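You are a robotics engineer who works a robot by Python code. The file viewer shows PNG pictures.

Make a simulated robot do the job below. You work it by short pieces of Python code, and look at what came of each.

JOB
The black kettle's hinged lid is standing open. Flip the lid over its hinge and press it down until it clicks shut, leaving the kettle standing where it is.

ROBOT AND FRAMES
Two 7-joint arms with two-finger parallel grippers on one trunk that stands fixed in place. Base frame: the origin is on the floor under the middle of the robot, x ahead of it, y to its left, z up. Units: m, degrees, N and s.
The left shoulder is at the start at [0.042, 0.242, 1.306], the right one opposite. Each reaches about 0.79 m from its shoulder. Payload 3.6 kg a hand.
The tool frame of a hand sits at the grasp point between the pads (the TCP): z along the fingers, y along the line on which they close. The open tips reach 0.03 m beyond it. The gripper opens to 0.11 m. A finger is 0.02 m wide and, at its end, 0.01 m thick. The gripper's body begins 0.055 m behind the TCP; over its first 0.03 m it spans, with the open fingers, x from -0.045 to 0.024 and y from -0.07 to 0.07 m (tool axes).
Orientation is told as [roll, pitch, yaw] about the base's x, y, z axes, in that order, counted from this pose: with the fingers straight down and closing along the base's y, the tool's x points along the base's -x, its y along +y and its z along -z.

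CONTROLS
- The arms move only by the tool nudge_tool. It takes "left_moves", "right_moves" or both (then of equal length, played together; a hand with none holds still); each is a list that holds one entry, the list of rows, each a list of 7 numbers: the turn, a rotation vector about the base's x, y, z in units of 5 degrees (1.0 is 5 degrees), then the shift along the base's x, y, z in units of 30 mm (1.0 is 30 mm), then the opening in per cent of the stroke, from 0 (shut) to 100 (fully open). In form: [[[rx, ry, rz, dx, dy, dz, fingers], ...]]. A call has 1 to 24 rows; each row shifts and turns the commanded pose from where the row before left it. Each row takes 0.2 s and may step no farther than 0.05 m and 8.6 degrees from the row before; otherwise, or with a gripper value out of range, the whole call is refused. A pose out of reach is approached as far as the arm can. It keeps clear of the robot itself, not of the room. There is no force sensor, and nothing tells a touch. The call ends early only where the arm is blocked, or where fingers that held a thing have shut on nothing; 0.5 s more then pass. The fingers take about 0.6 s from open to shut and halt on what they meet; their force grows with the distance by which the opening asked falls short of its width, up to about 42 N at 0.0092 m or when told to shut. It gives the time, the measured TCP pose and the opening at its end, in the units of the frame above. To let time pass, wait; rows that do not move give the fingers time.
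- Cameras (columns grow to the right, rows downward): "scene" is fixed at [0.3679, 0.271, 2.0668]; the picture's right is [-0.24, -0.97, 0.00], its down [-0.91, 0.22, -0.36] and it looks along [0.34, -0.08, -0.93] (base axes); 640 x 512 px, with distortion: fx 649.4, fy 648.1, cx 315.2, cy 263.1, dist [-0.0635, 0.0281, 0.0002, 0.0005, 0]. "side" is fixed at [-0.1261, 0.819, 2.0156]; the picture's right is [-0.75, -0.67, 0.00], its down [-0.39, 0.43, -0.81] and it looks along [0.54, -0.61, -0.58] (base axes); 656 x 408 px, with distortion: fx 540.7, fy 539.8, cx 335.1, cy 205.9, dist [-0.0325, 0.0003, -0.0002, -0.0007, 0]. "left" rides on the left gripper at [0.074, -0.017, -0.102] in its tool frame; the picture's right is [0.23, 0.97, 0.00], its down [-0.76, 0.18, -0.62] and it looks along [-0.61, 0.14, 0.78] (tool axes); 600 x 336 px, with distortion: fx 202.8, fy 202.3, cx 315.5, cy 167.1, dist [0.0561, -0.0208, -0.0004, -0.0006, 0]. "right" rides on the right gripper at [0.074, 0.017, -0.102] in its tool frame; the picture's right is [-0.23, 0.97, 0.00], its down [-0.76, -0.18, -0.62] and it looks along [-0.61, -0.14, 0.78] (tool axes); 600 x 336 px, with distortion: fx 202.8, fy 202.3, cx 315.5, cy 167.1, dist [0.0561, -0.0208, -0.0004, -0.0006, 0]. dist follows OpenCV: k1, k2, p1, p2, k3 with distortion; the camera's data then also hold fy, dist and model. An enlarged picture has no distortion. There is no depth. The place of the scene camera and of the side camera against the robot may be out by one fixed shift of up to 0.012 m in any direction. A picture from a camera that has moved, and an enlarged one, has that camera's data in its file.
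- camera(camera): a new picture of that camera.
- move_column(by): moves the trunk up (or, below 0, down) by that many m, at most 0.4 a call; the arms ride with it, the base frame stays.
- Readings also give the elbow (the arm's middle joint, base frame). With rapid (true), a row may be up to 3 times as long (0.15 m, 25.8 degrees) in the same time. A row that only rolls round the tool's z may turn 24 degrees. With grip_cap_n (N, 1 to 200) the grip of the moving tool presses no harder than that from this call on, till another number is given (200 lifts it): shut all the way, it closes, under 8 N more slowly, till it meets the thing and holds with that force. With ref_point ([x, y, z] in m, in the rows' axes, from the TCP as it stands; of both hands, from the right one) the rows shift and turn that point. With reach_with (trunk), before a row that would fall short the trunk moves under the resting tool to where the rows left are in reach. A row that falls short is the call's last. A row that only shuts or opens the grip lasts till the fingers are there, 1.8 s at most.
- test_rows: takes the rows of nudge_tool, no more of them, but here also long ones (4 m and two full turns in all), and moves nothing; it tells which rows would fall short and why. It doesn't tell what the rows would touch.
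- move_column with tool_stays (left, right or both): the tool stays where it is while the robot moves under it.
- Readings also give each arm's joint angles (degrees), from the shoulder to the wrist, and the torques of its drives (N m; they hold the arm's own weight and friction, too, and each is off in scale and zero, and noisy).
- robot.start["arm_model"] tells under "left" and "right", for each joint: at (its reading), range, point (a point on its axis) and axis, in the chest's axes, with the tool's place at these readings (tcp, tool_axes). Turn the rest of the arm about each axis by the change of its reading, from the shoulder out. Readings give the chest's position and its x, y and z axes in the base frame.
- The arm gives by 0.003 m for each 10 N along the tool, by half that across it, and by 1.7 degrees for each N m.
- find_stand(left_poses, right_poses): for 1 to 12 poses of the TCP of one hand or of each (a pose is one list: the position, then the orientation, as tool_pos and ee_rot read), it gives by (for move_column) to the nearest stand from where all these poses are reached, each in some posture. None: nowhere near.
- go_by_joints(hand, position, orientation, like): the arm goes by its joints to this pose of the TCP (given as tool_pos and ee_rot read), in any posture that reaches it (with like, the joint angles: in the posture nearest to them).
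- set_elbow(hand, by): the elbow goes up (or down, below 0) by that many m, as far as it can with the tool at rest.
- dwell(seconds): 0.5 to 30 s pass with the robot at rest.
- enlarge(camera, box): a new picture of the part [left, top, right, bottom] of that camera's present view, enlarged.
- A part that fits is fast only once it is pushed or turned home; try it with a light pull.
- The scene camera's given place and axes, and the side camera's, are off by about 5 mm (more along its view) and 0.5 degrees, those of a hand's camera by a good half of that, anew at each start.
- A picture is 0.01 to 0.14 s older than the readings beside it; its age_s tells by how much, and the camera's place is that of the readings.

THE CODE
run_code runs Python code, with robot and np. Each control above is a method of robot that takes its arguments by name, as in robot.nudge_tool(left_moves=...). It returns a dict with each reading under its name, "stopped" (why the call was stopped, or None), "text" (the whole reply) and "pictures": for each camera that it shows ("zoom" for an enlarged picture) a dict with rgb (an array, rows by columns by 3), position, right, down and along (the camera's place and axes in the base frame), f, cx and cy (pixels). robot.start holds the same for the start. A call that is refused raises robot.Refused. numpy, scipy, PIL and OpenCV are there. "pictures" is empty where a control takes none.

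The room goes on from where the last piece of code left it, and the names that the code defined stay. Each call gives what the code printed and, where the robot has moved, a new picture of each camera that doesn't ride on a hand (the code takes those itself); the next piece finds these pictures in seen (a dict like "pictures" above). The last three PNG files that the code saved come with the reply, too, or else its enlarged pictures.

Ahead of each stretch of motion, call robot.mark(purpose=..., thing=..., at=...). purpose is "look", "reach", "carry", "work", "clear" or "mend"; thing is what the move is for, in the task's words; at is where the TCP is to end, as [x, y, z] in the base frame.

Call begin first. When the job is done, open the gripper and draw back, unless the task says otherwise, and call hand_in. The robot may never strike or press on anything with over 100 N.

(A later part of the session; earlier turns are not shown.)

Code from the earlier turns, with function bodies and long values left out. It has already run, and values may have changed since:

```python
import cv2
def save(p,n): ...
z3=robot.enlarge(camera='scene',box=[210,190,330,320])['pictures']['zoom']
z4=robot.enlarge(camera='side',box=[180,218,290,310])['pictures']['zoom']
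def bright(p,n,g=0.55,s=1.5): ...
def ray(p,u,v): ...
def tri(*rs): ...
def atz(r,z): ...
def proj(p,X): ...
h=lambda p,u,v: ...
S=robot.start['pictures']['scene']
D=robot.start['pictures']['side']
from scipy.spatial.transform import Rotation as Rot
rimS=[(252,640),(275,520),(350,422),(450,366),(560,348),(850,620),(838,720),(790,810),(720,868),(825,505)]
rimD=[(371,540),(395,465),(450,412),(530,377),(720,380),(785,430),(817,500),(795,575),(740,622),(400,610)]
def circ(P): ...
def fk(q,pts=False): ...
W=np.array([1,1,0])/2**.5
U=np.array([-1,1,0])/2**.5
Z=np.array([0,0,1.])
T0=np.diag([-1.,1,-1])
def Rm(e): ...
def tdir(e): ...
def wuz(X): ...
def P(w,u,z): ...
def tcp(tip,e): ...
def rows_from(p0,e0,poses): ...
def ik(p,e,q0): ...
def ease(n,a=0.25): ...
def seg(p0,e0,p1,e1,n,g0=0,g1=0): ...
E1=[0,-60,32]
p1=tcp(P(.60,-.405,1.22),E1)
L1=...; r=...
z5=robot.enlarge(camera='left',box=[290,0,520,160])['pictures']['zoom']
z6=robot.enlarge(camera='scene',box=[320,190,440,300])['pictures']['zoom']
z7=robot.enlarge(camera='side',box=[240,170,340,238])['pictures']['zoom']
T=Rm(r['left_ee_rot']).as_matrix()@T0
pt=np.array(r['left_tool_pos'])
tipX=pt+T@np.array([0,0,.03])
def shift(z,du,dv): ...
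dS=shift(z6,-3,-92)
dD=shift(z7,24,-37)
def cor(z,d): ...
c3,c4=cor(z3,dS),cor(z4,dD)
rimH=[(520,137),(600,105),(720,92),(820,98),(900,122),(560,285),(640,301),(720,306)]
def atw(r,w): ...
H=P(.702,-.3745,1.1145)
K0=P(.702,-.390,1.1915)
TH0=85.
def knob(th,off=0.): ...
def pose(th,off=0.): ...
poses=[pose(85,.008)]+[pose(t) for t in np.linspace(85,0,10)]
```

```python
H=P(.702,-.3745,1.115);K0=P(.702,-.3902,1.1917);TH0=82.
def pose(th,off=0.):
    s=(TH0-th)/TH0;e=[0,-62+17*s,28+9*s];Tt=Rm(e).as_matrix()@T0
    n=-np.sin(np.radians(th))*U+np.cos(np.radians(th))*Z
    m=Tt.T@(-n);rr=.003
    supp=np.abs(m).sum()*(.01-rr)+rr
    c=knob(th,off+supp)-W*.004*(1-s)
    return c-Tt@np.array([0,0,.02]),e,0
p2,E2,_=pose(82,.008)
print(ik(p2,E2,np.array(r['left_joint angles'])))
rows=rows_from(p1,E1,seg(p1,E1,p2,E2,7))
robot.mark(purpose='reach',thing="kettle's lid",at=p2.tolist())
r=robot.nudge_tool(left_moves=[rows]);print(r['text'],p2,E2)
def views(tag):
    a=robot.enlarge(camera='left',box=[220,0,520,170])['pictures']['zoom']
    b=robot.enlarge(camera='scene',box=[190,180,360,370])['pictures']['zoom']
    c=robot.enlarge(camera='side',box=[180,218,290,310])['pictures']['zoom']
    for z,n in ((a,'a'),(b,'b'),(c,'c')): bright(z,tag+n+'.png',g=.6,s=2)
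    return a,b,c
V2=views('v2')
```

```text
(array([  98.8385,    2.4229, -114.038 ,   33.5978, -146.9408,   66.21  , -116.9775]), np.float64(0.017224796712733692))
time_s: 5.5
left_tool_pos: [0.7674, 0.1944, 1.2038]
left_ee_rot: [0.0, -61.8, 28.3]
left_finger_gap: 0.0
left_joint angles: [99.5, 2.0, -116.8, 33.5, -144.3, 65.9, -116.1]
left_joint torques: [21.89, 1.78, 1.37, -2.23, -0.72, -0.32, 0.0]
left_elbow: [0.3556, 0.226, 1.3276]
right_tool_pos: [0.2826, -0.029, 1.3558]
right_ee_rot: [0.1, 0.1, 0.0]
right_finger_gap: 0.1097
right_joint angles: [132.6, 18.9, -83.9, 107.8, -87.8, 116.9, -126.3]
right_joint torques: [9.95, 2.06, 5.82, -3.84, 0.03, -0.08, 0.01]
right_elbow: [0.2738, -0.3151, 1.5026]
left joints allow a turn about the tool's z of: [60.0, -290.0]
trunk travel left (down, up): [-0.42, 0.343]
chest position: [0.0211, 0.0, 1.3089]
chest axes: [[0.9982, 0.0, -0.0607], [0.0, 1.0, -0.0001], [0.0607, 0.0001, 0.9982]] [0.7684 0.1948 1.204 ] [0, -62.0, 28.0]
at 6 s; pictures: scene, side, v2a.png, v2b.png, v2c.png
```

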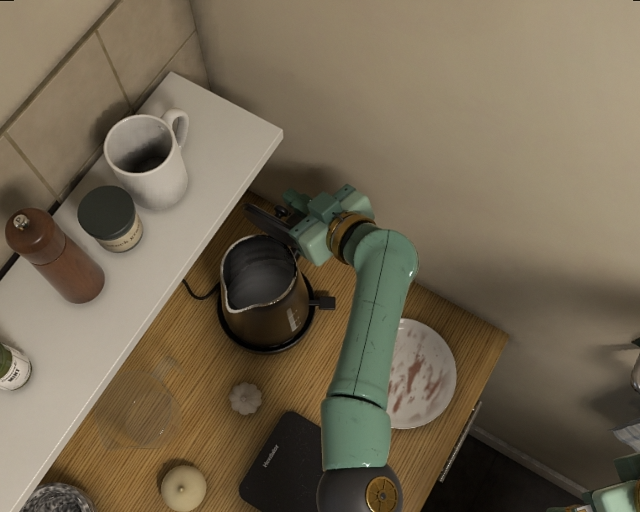

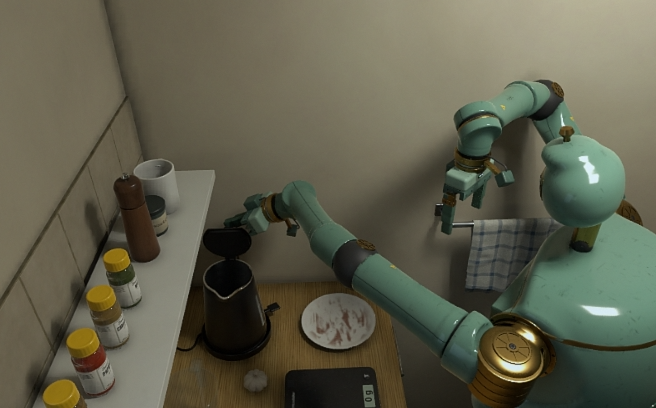

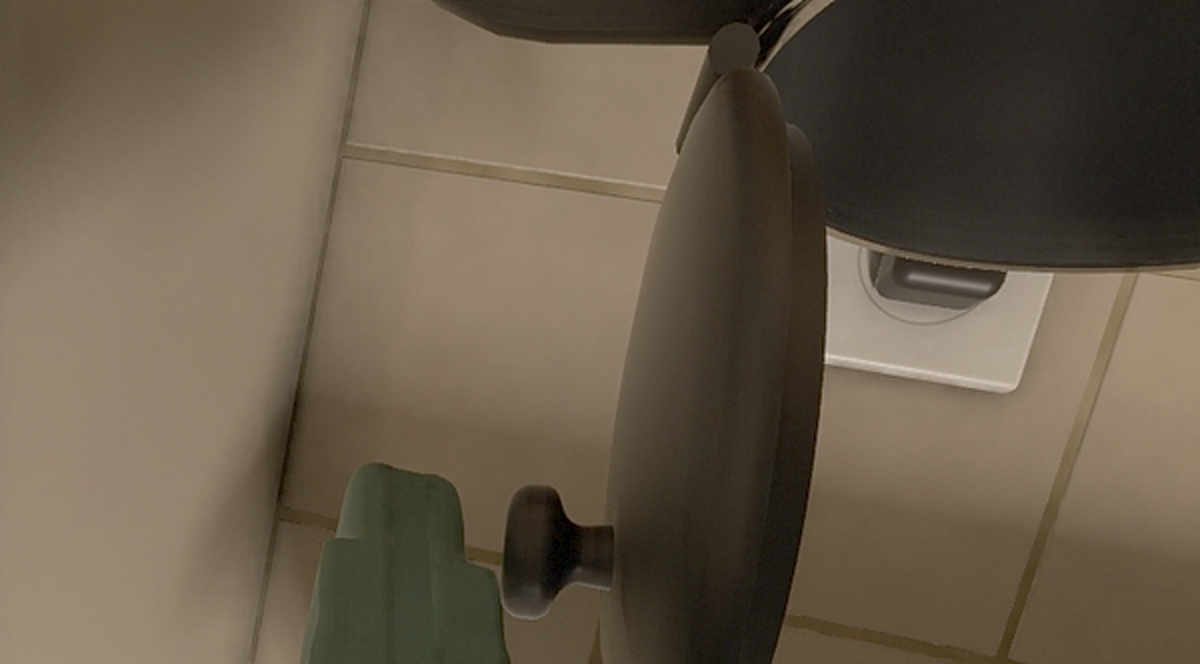

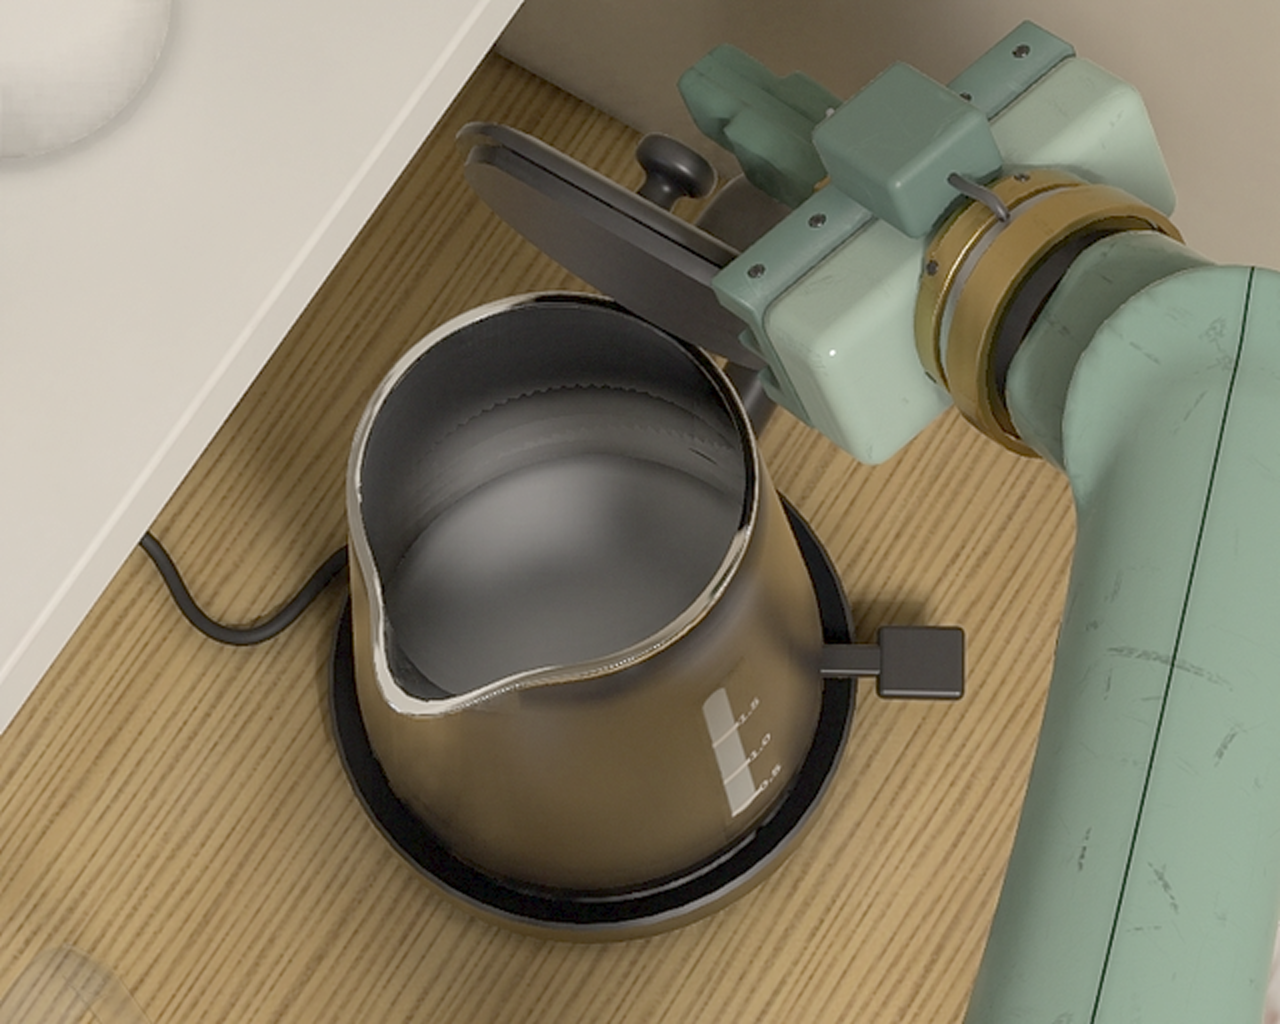

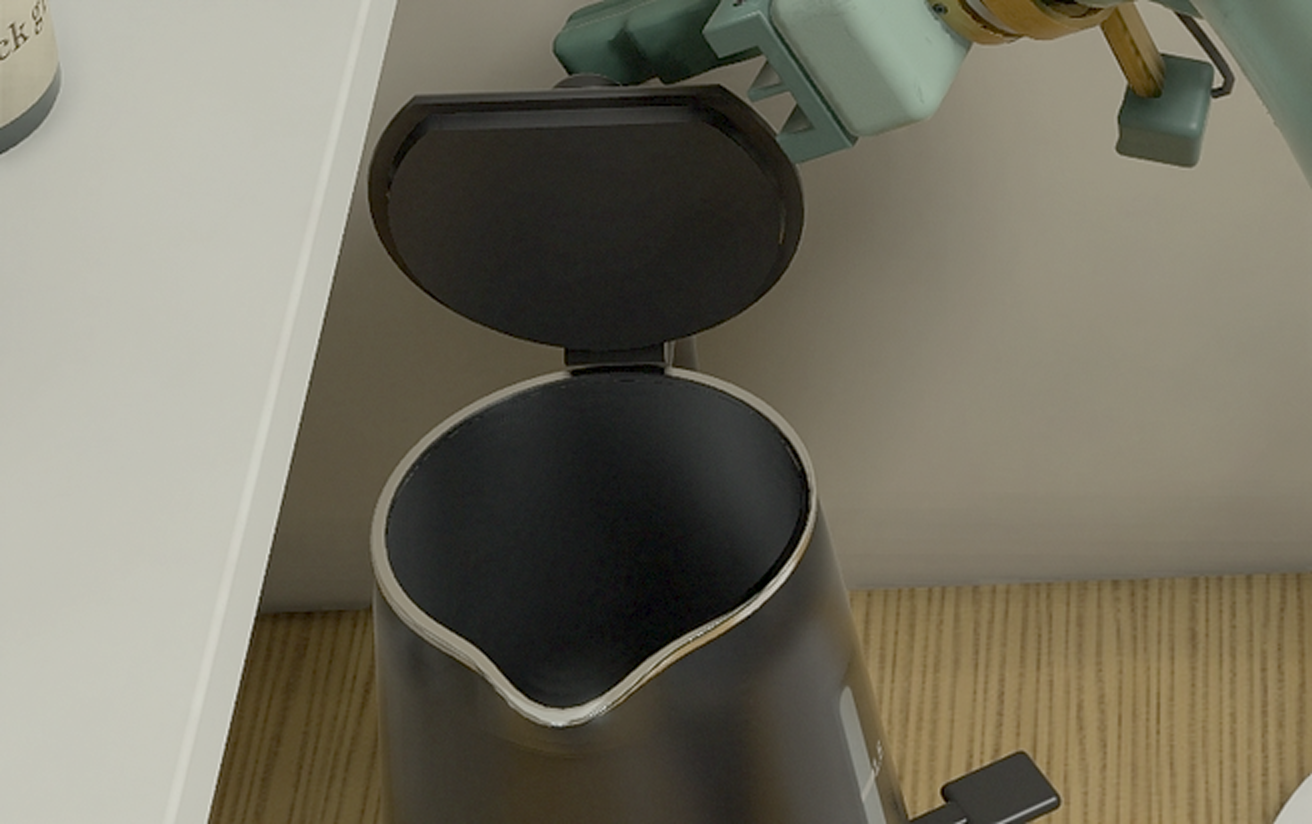

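```python
for n,a,b in [('hinge',(465,181),(734,47)),('knob',(340,476),(505,550))]:
    X,e=tri(h(z5,*a),h(V2[0],*b));print(n,wuz(X),e, atw(h(V2[0],*b),.689 if n=='hinge' else .702))
ths=82-(82-10)*ease(12,.15)
poses=[pose(82,0.001)]+[pose(t) for t in ths]
rows=rows_from(p2,E2,poses)
p3,E3,_=poses[-1]
robot.mark(purpose='work',thing="kettle's lid",at=p3.tolist())
r=robot.nudge_tool(left_moves=[rows]);print(r['text'],p3,E3);r3=r
V3=views('v3')
```

```text
hinge [ 0.6837 -0.3747  1.1176] [0.0001, 0.0001] [ 0.689  -0.3744  1.1146]
knob [ 0.7047 -0.3907  1.1913] [0.0003, 0.0003] [ 0.702  -0.3909  1.1912]
time_s: 8.4
left_tool_pos: [0.7022, 0.2701, 1.1814]
left_ee_rot: [0.3, -47.1, 35.6]
left_finger_gap: 0.0
left_joint angles: [106.9, 19.8, -118.4, 59.5, -137.5, 78.5, -116.3]
left_joint torques: [19.77, 0.63, 3.97, -2.66, -0.54, -0.2, -0.08]
left_elbow: [0.3391, 0.3218, 1.3638]
right_tool_pos: [0.2827, -0.029, 1.3558]
right_ee_rot: [0.1, 0.1, 0.0]
right_finger_gap: 0.1097
right_joint angles: [132.6, 18.9, -83.9, 107.8, -87.8, 116.9, -126.3]
right_joint torques: [10.06, 1.74, 5.8, -3.96, 0.02, -0.07, 0.01]
right_elbow: [0.2738, -0.3151, 1.5026]
left joints allow a turn about the tool's z of: [60.0, -300.0]
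trunk travel left (down, up): [-0.42, 0.343]
chest position: [0.0211, 0.0, 1.3089]
chest axes: [[0.9982, 0.0, -0.0607], [0.0, 1.0, 0.0], [0.0607, 0.0, 0.9982]] [0.7026 0.2691 1.181 ] [0, np.float64(-47.073170731707314), np.float64(35.90243902439025)]
at 8 s; pictures: scene, side, v3a.png, v3b.png, v3c.png
```

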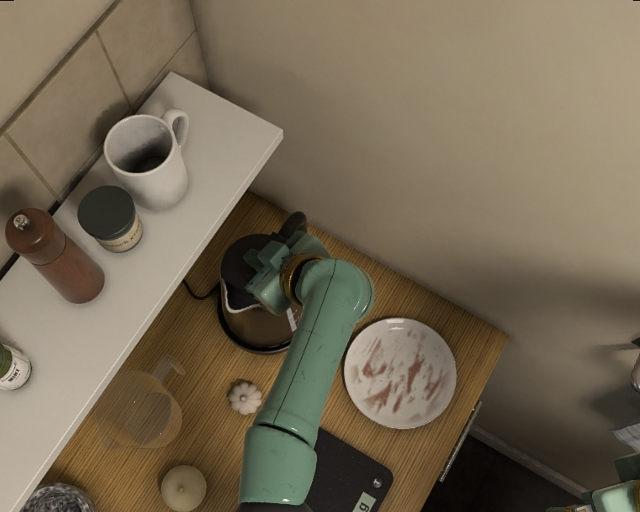

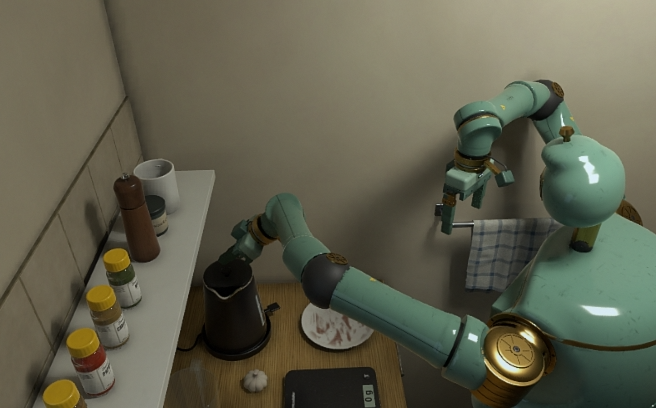

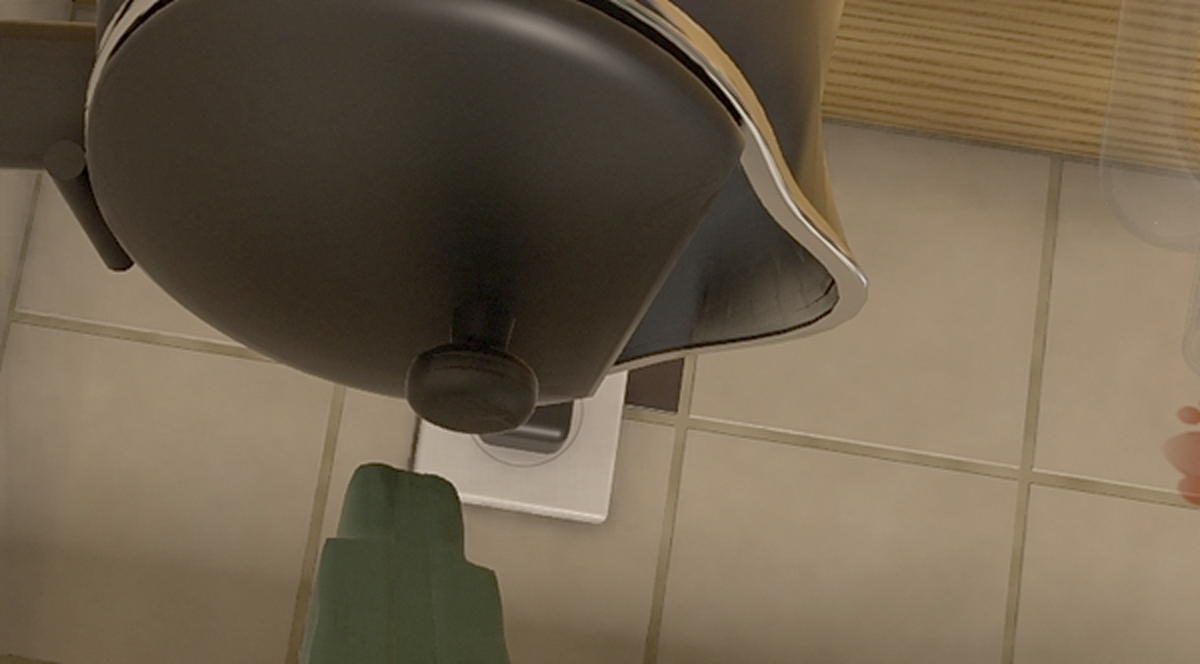

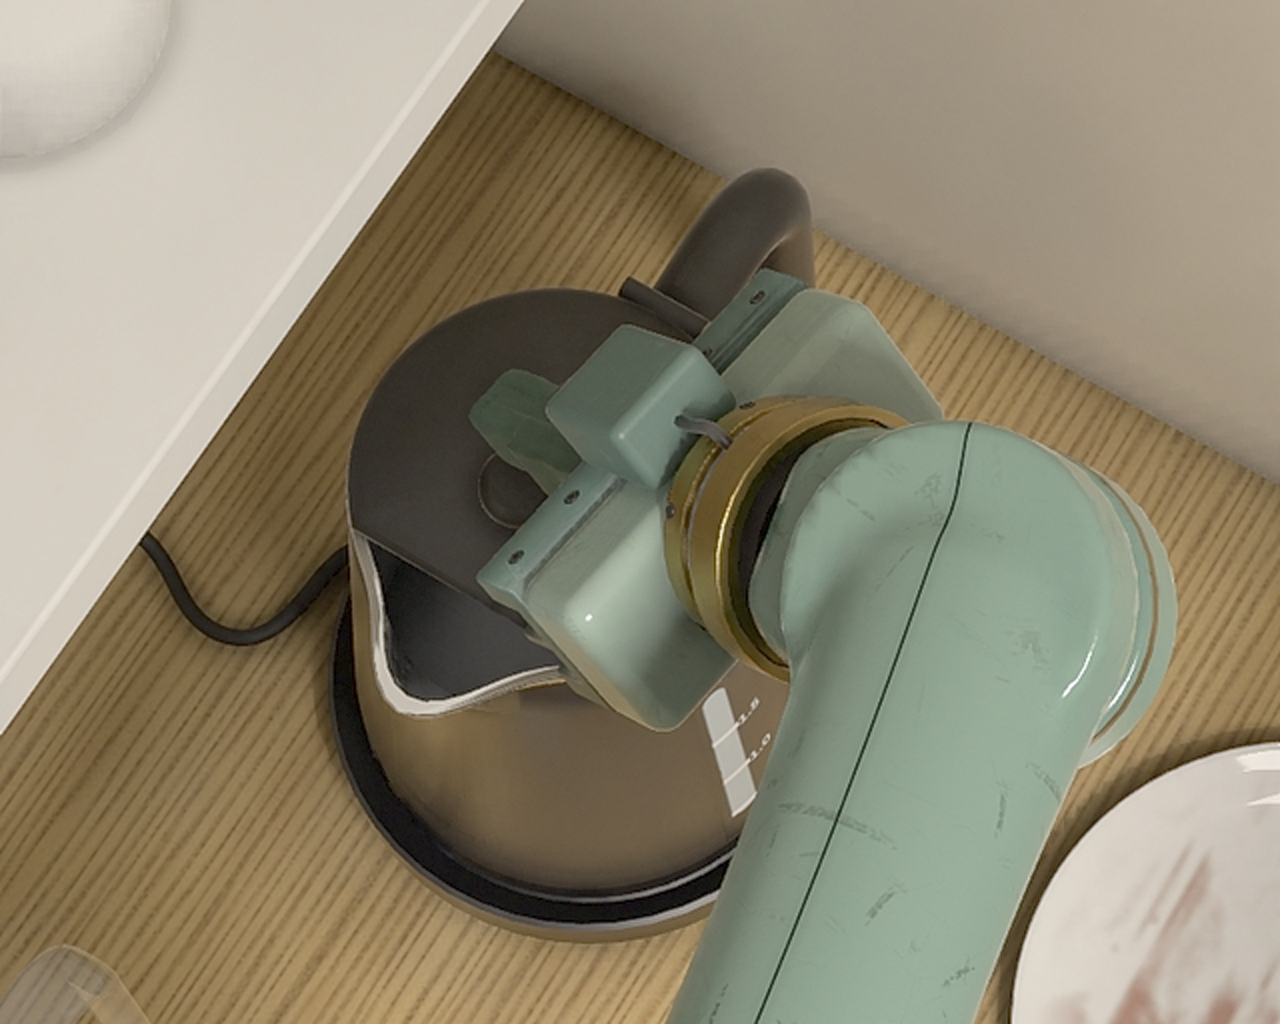

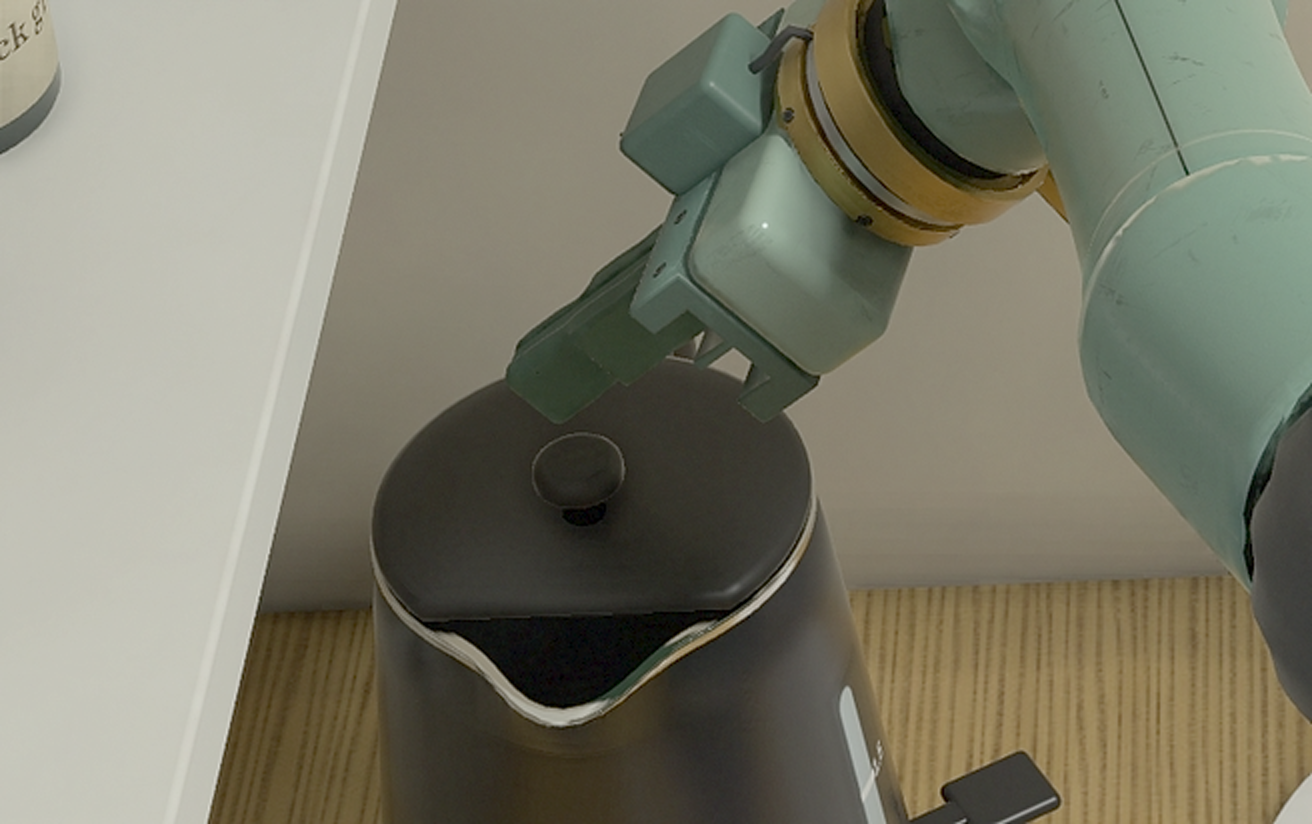

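```python
X,e=tri(h(V3[0],472,388),h(cor(V3[2],dD),578,470),h(cor(V3[1],dS),517,490));print('knob head centre',wuz(X),e)
print('hand only',atw(h(V3[0],472,388),.702),atw(h(V3[0],472,388),.704))
print('open head centre',atw(h(V2[0],533,552),.702),atw(h(z5,355,477),.702))
print('hinge',[ (wuz(x),e) for x,e in [tri(h(V3[0],65,159),h(V2[0],734,47),h(z5,465,181))]])
print('spout',[ (wuz(x),e) for x,e in [tri(h(V3[0],865,288),h(z5,1012,262),h(c3,332,960))]])
print('lid corner',[ (wuz(x),e) for x,e in [tri(h(V3[0],745,150),h(cor(V3[2],dD),735,609))]])
Tt=Rm(r['left_ee_rot']).as_matrix()@T0
print('finger low edge',wuz(np.array(r['left_tool_pos'])+Tt@[.01,0,.03]))
G3=robot.enlarge(camera='side',box=[190,250,270,305])['pictures']['zoom'];bright(G3,'g3.png',g=.5,s=2)
Hh3=robot.enlarge(camera='left',box=[340,0,450,60])['pictures']['zoom'];bright(Hh3,'h3.png',g=.5,s=2)
```

```text
knob head centre [ 0.7021 -0.298   1.1356] [0.0012, 0.0012, 0.0008]
hand only [ 0.702  -0.299   1.1363] [ 0.704  -0.2989  1.1355]
open head centre [ 0.702  -0.386   1.1905] [ 0.702  -0.3862  1.1912]
hinge [(array([ 0.693 , -0.3739,  1.1126]), [0.0007, 0.0002, 0.0008])]
spout [(array([ 0.702 , -0.2325,  1.1074]), [0.0007, 0.0011, 0.0006])]
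lid corner [(array([ 0.6613, -0.2681,  1.1134]), [0.0032, 0.0032])]
finger low edge [ 0.7025 -0.3079  1.1537]
at 8 s; pictures: g3.png, h3.png
```

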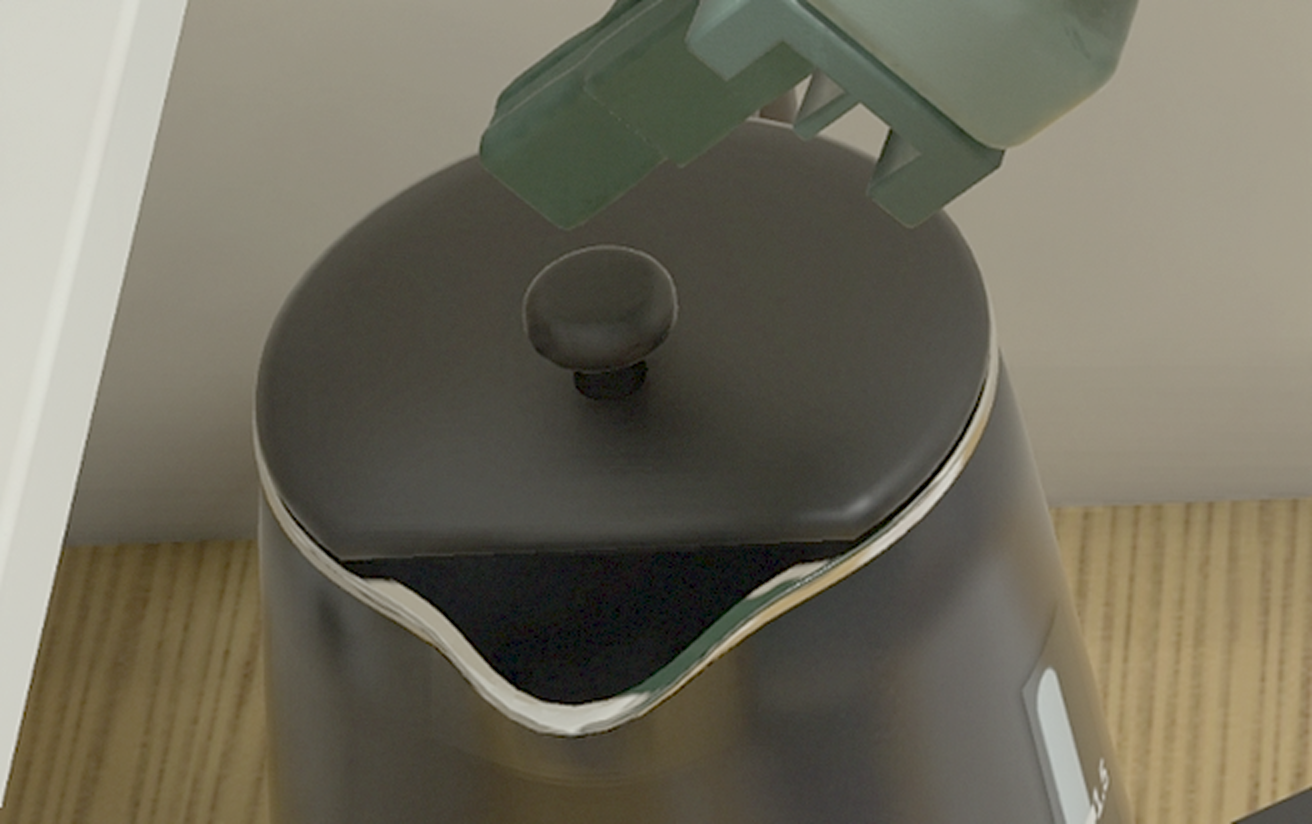

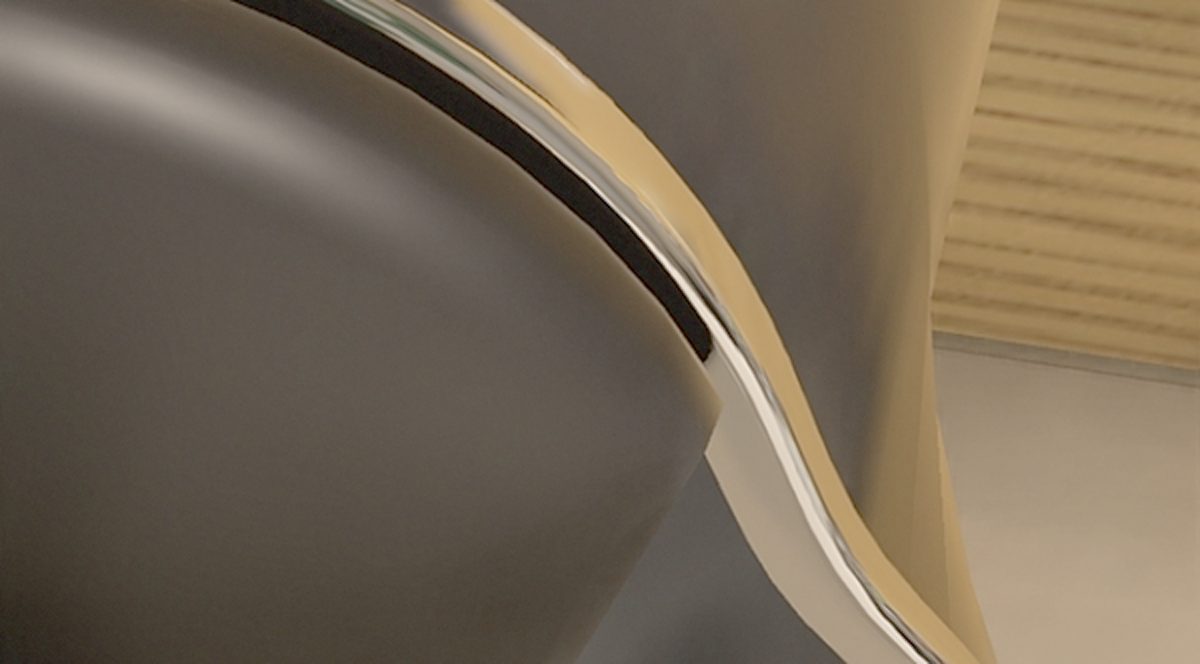

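```python
offs=[(.004,-.005),(.008,-.010),(.009,-.0135),(.009,-.016),(.009,-.018),(.009,-.0195)]
poses=[(p3+U*a+Z*b,E3,0) for a,b in offs]
p4=poses[-1][0]
robot.mark(purpose='work',thing="kettle's lid",at=p4.tolist())
r=robot.nudge_tool(left_moves=[rows_from(p3,E3,poses)]);print(r['text'],p4);r4=r
def report():
    a=robot.enlarge(camera='left',box=[220,0,520,170])['pictures']['zoom'];bright(a,'a.png',g=.6,s=2)
    g=robot.enlarge(camera='side',box=[190,250,270,305])['pictures']['zoom'];bright(g,'g.png',g=.5,s=2)
    return a,g
V4=report()
def jac(q):
    q=np.array(q,float);f=lambda q:(lambda X,T:X+T@[.01,0,.03])(*fk(q))
    return np.array([(f(q+np.eye(7)[i]*.01)-f(q))/np.radians(.01) for i in range(7)])
print(jac(r['left_joint angles'])[:,2],np.array(r['left_joint torques'])-r3['left_joint torques'])
```

```text
time_s: 9.9
left_tool_pos: [0.6956, 0.2734, 1.1687]
left_ee_rot: [0.0, -47.9, 35.8]
left_finger_gap: 0.0
left_joint angles: [106.4, 21.4, -119.2, 62.9, -139.8, 77.8, -112.8]
left_joint torques: [9.27, -0.04, 0.79, 0.95, 1.5, 0.52, 0.01]
left_elbow: [0.3335, 0.3322, 1.3641]
right_tool_pos: [0.2813, -0.0298, 1.3581]
right_ee_rot: [0.1, 0.0, 0.0]
right_finger_gap: 0.1097
right_joint angles: [132.6, 18.9, -83.9, 107.9, -87.8, 116.8, -126.2]
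right_joint torques: [9.93, 2.24, 5.83, -3.9, 0.03, -0.08, 0.01]
right_elbow: [0.2738, -0.3151, 1.5026]
left joints allow a turn about the tool's z of: [70.0, -300.0]
trunk travel left (down, up): [-0.42, 0.343]
chest position: [0.02, -0.0011, 1.3091]
chest axes: [[0.9983, 0.0001, -0.0591], [0.0, 1.0, 0.0005], [0.0591, -0.0005, 0.9983]] [0.6962 0.2754 1.1615]
[ 0.6668 -0.0093  0.2055 -0.1697 -0.1429 -0.0522 -0.    ] [-10.5   -0.67  -3.18   3.61   2.04   0.72   0.09]
at 10 s; pictures: scene, side, a.png, g.png
```

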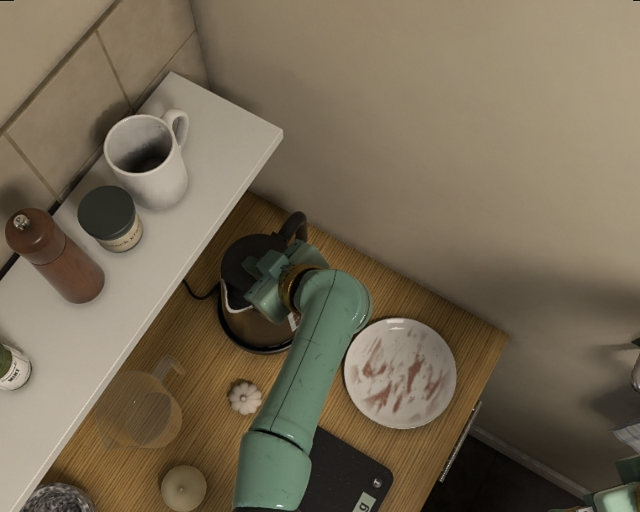

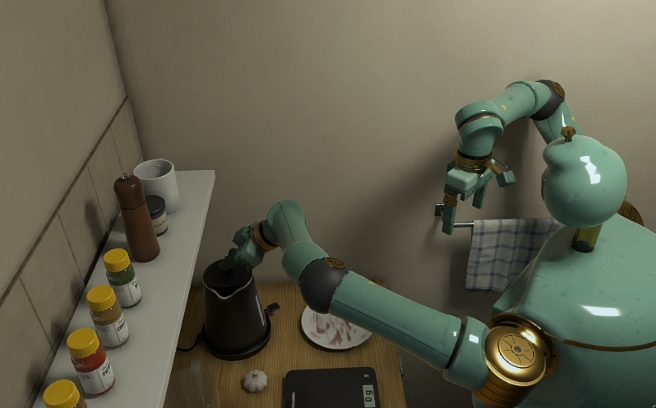

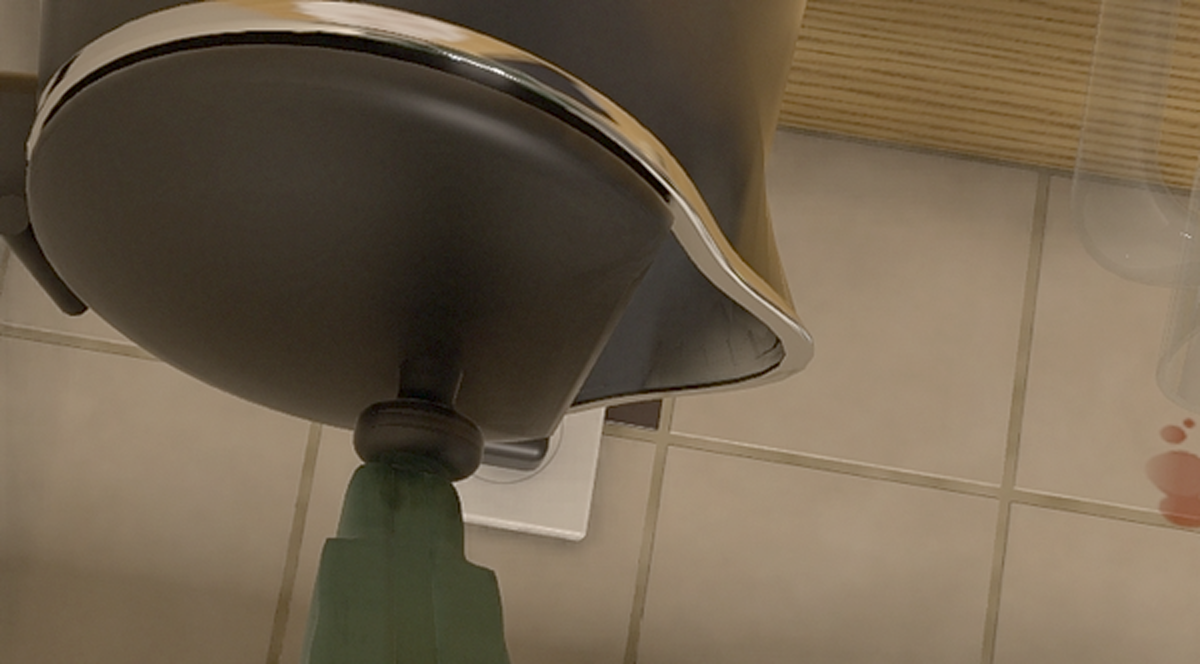

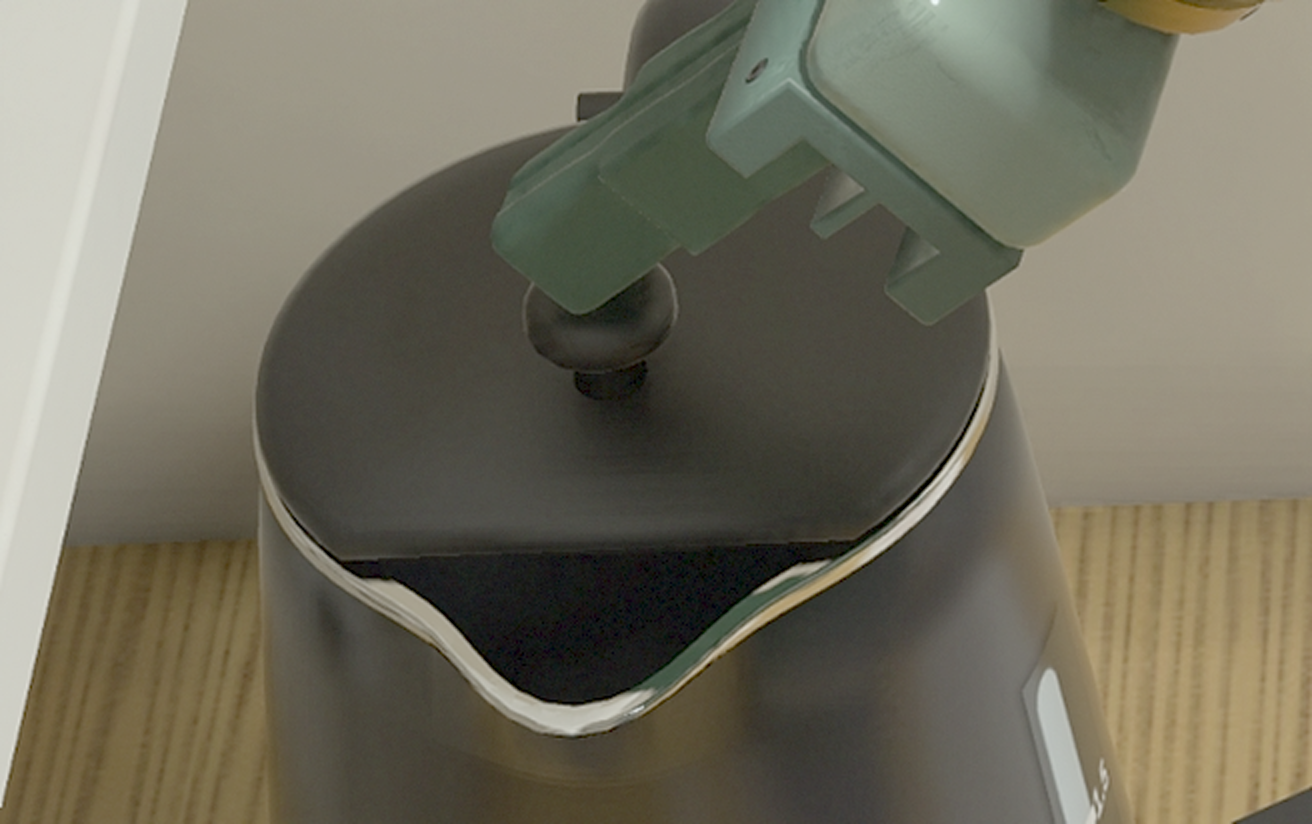

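```python
A1=robot.enlarge(camera='left',box=[210,0,320,62])['pictures']['zoom'];bright(A1,'a1.png',g=.5,s=2)
A2=robot.enlarge(camera='left',box=[305,0,415,62])['pictures']['zoom'];bright(A2,'a2.png',g=.5,s=2)
g0=cv2.cvtColor(G3['rgb'],cv2.COLOR_RGB2GRAY).astype(np.float32)
def sh(g,box):
    g1=cv2.cvtColor(g['rgb'],cv2.COLOR_RGB2GRAY).astype(np.float32);x0,y0,x1,y1=box
    _,Wp=cv2.findTransformECC(g0[y0:y1,x0:x1],g1[y0:y1,x0:x1],np.eye(2,3,dtype=np.float32),cv2.MOTION_TRANSLATION)
    return Wp[:,2]/g['f']*1.35*1000
print('knob mm',sh(V4[1],(255,165,345,210)),'spout mm',sh(V4[1],(220,320,350,380)))
B1=robot.enlarge(camera='side',box=[225,255,265,300])['pictures']['zoom'];bright(B1,'b1.png',g=.5,s=2)
```

```text
knob mm [-0.0009  0.0661] spout mm [-0.0041  0.0067]
at 10 s; pictures: a1.png, a2.png, b1.png
```

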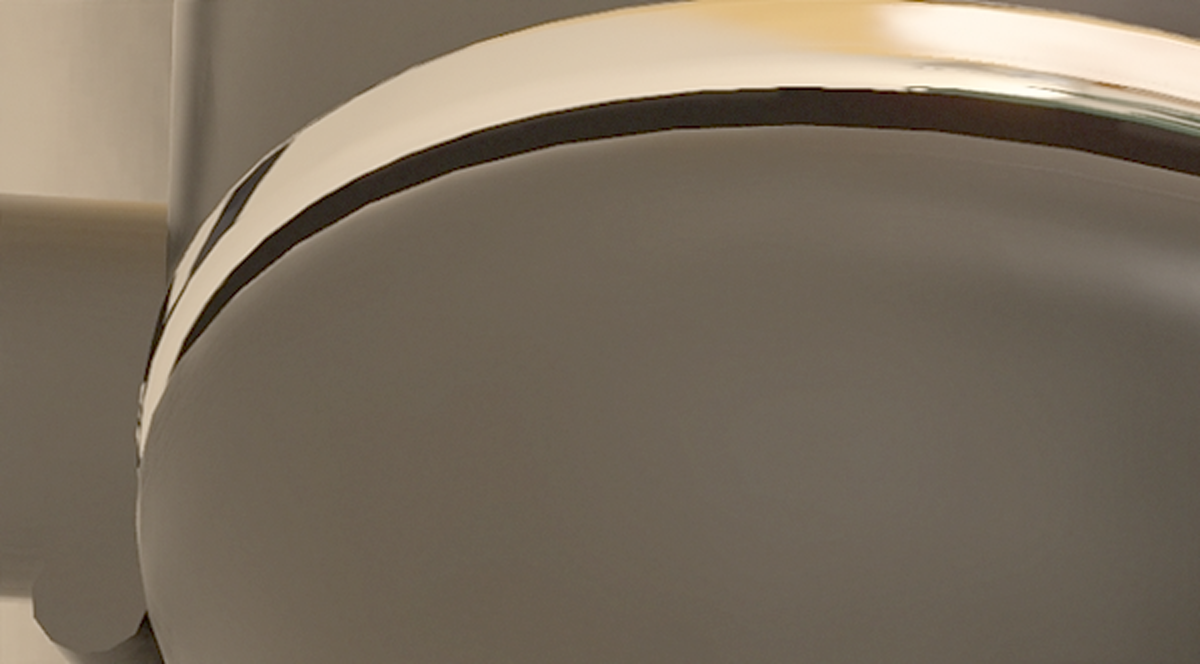

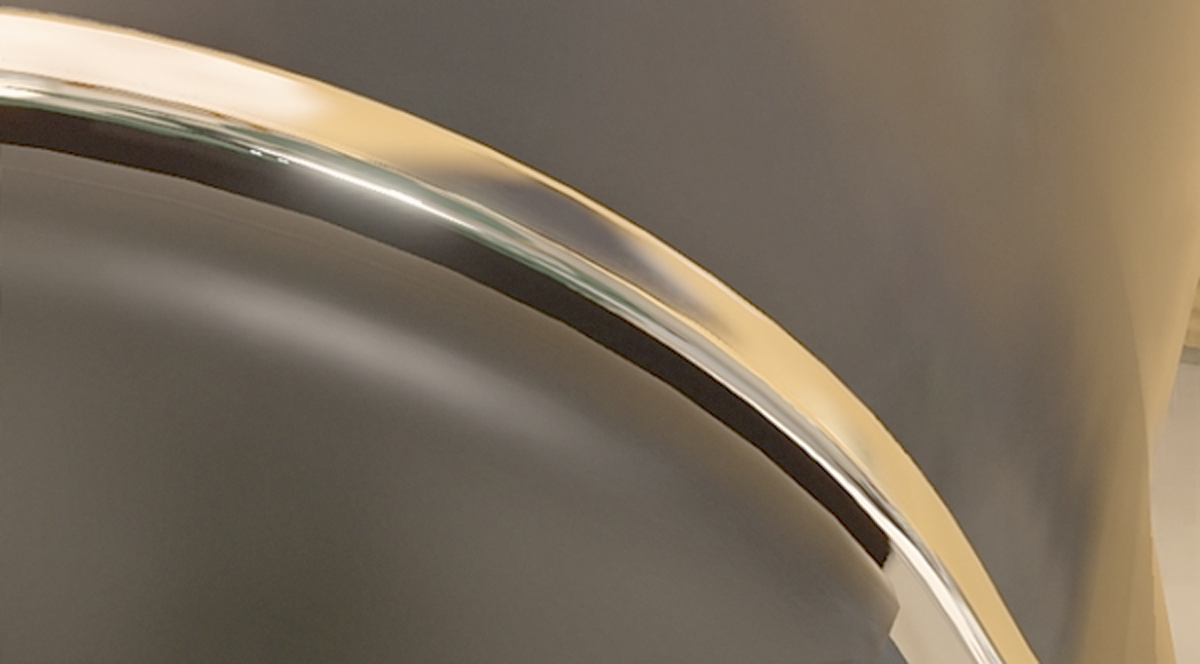

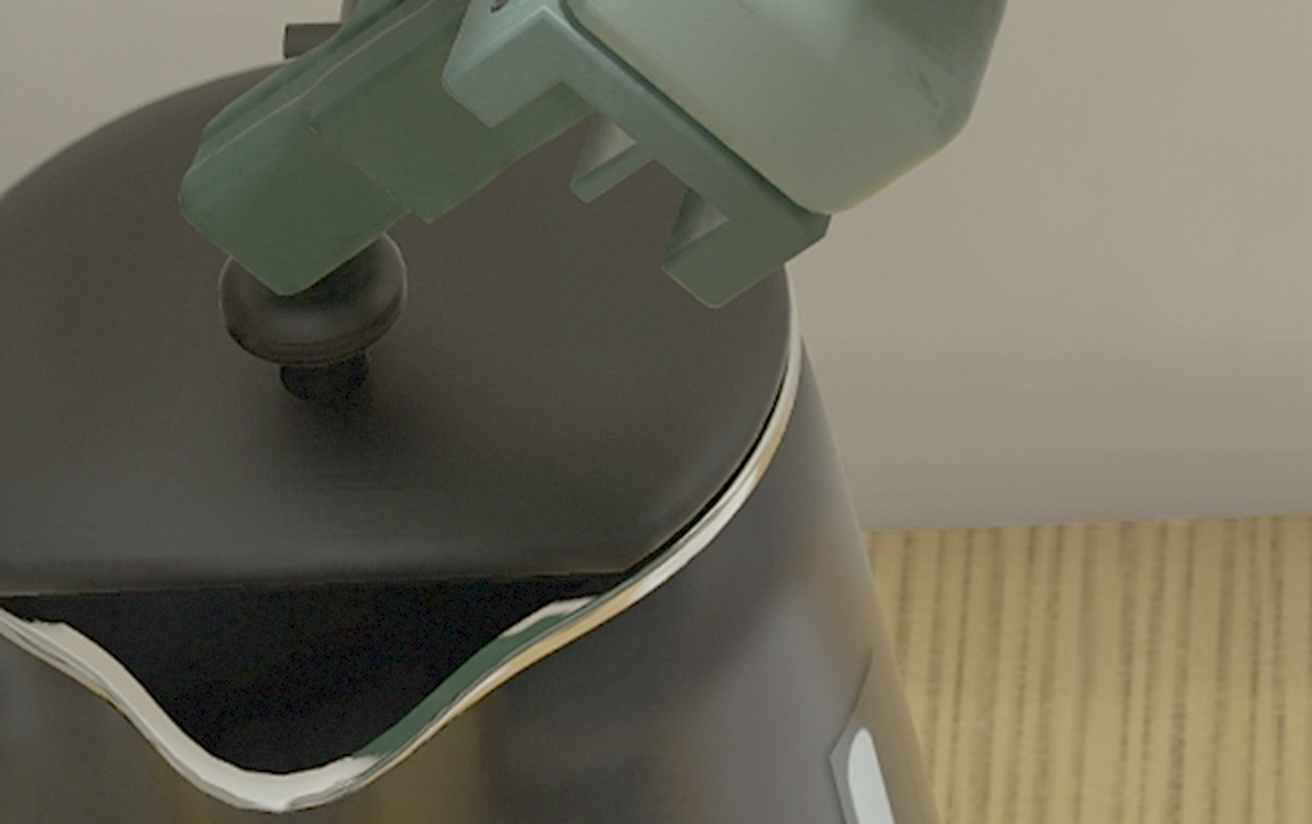

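```python
def cyl(r,R,c=(.7025,-.3118)):
    o,d=r;o=wuz(o);d=wuz(d);q=o[:2]-c;a=d[:2]@d[:2];b=q@d[:2];t=(-b-np.sqrt(b*b-a*(q@q-R*R)))/a
    return o+t*d
lid=[(A1,220,308),(A1,300,242),(A1,400,192),(A1,550,148),(A1,700,127),(A1,850,125),(A1,1000,140),(A1,1150,166),(A2,200,183),(A2,400,250),(A2,600,344),(A2,750,441),(A2,860,542)]
rimlo=[(A1,230,190),(A1,300,130),(A1,400,73),(A1,550,21),(A1,680,2),(A1,1000,7),(A1,1150,29),(A2,200,47),(A2,400,111),(A2,600,204),(A2,750,304),(A2,880,418)]
rimtop=[(A1,220,286),(A1,300,211),(A1,400,160),(A1,550,115),(A1,700,92),(A1,850,88),(A1,1000,100),(A1,1150,126),(A2,600,305),(A2,750,404),(A2,860,502)]
for n,ps,R in (('lid',lid,.0595),('rimlo',rimlo,.0612),('dark',rimtop,.060)):
    print(n);Q=np.array([cyl(h(*p),R) for p in ps]);print(Q[:,1]);print(Q[:,2]);print('slope deg',np.degrees(np.polyfit(Q[:,1],Q[:,2],1)[0]))
```

```text
lid
[-0.3515 -0.3461 -0.3404 -0.3329 -0.3261 -0.3197 -0.3136 -0.3075 -0.3044 -0.2961 -0.2872 -0.2798 -0.2733]
[1.1157 1.115  1.1147 1.1144 1.1142 1.1141 1.1142 1.1142 1.1141 1.1143 1.1144 1.1145 1.1149]
slope deg -0.4071022726091283
rimlo
[-0.3503 -0.346  -0.3405 -0.3332 -0.3273 -0.3142 -0.3082 -0.3051 -0.297  -0.2884 -0.2811 -0.2739]
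[1.1123 1.1114 1.1108 1.1103 1.1102 1.1101 1.11   1.1101 1.1101 1.1102 1.1106 1.1109]
slope deg -0.7631817270580127
dark
[-0.3511 -0.3461 -0.3404 -0.3329 -0.3262 -0.3199 -0.3137 -0.3077 -0.2876 -0.2801 -0.2738]
[1.1153 1.114  1.1137 1.1134 1.1131 1.113  1.1129 1.1129 1.1132 1.1135 1.1138]
slope deg -0.6301478027616907
at 10 s; pictures: none, as the robot has not moved
```

```python
poses=[(p4+Z*b,E3,0) for b in (-.002,-.004,-.0055)]
p5=poses[-1][0]
robot.mark(purpose='work',thing="kettle's lid",at=p5.tolist())
r=robot.nudge_tool(left_moves=[rows_from(p4,E3,poses)]);print(r['text'],p5);r5=r
V5=report()
dt=np.array(r['left_joint torques'])-r3['left_joint torques']
print('force',np.linalg.lstsq(jac(r['left_joint angles']),dt,rcond=None)[0])
print('knob mm',sh(V5[1],(255,165,345,210)),'spout mm',sh(V5[1],(220,320,350,380)))
```

```text
time_s: 10.5
left_tool_pos: [0.6952, 0.2733, 1.1684]
left_ee_rot: [-0.1, -48.5, 35.9]
left_finger_gap: 0.0
left_joint angles: [106.3, 21.5, -119.3, 63.0, -140.3, 77.5, -112.2]
left_joint torques: [3.28, 0.32, -0.9, 2.16, 2.67, 0.81, -0.01]
left_elbow: [0.3392, 0.3322, 1.3593]
right_tool_pos: [0.2814, -0.0297, 1.3581]
right_ee_rot: [0.2, 0.0, 0.0]
right_finger_gap: 0.1097
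right_joint angles: [132.6, 18.9, -83.9, 107.9, -87.8, 116.8, -126.2]
right_joint torques: [9.71, 1.89, 5.83, -3.9, 0.03, -0.1, 0.02]
right_elbow: [0.2738, -0.3151, 1.5026]
left joints allow a turn about the tool's z of: [70.0, -300.0]
trunk travel left (down, up): [-0.42, 0.343]
chest position: [0.0215, -0.0014, 1.3091]
chest axes: [[0.9983, 0.0001, -0.0582], [0.0, 1.0, 0.0008], [0.0582, -0.0008, 0.9983]] [0.6962 0.2754 1.156 ]
force [  0.6236  -1.0116 -24.8846]
knob mm [0.0048 0.1232] spout mm [-0.0117  0.0251]
at 11 s; pictures: scene, side, a.png, g.png
```

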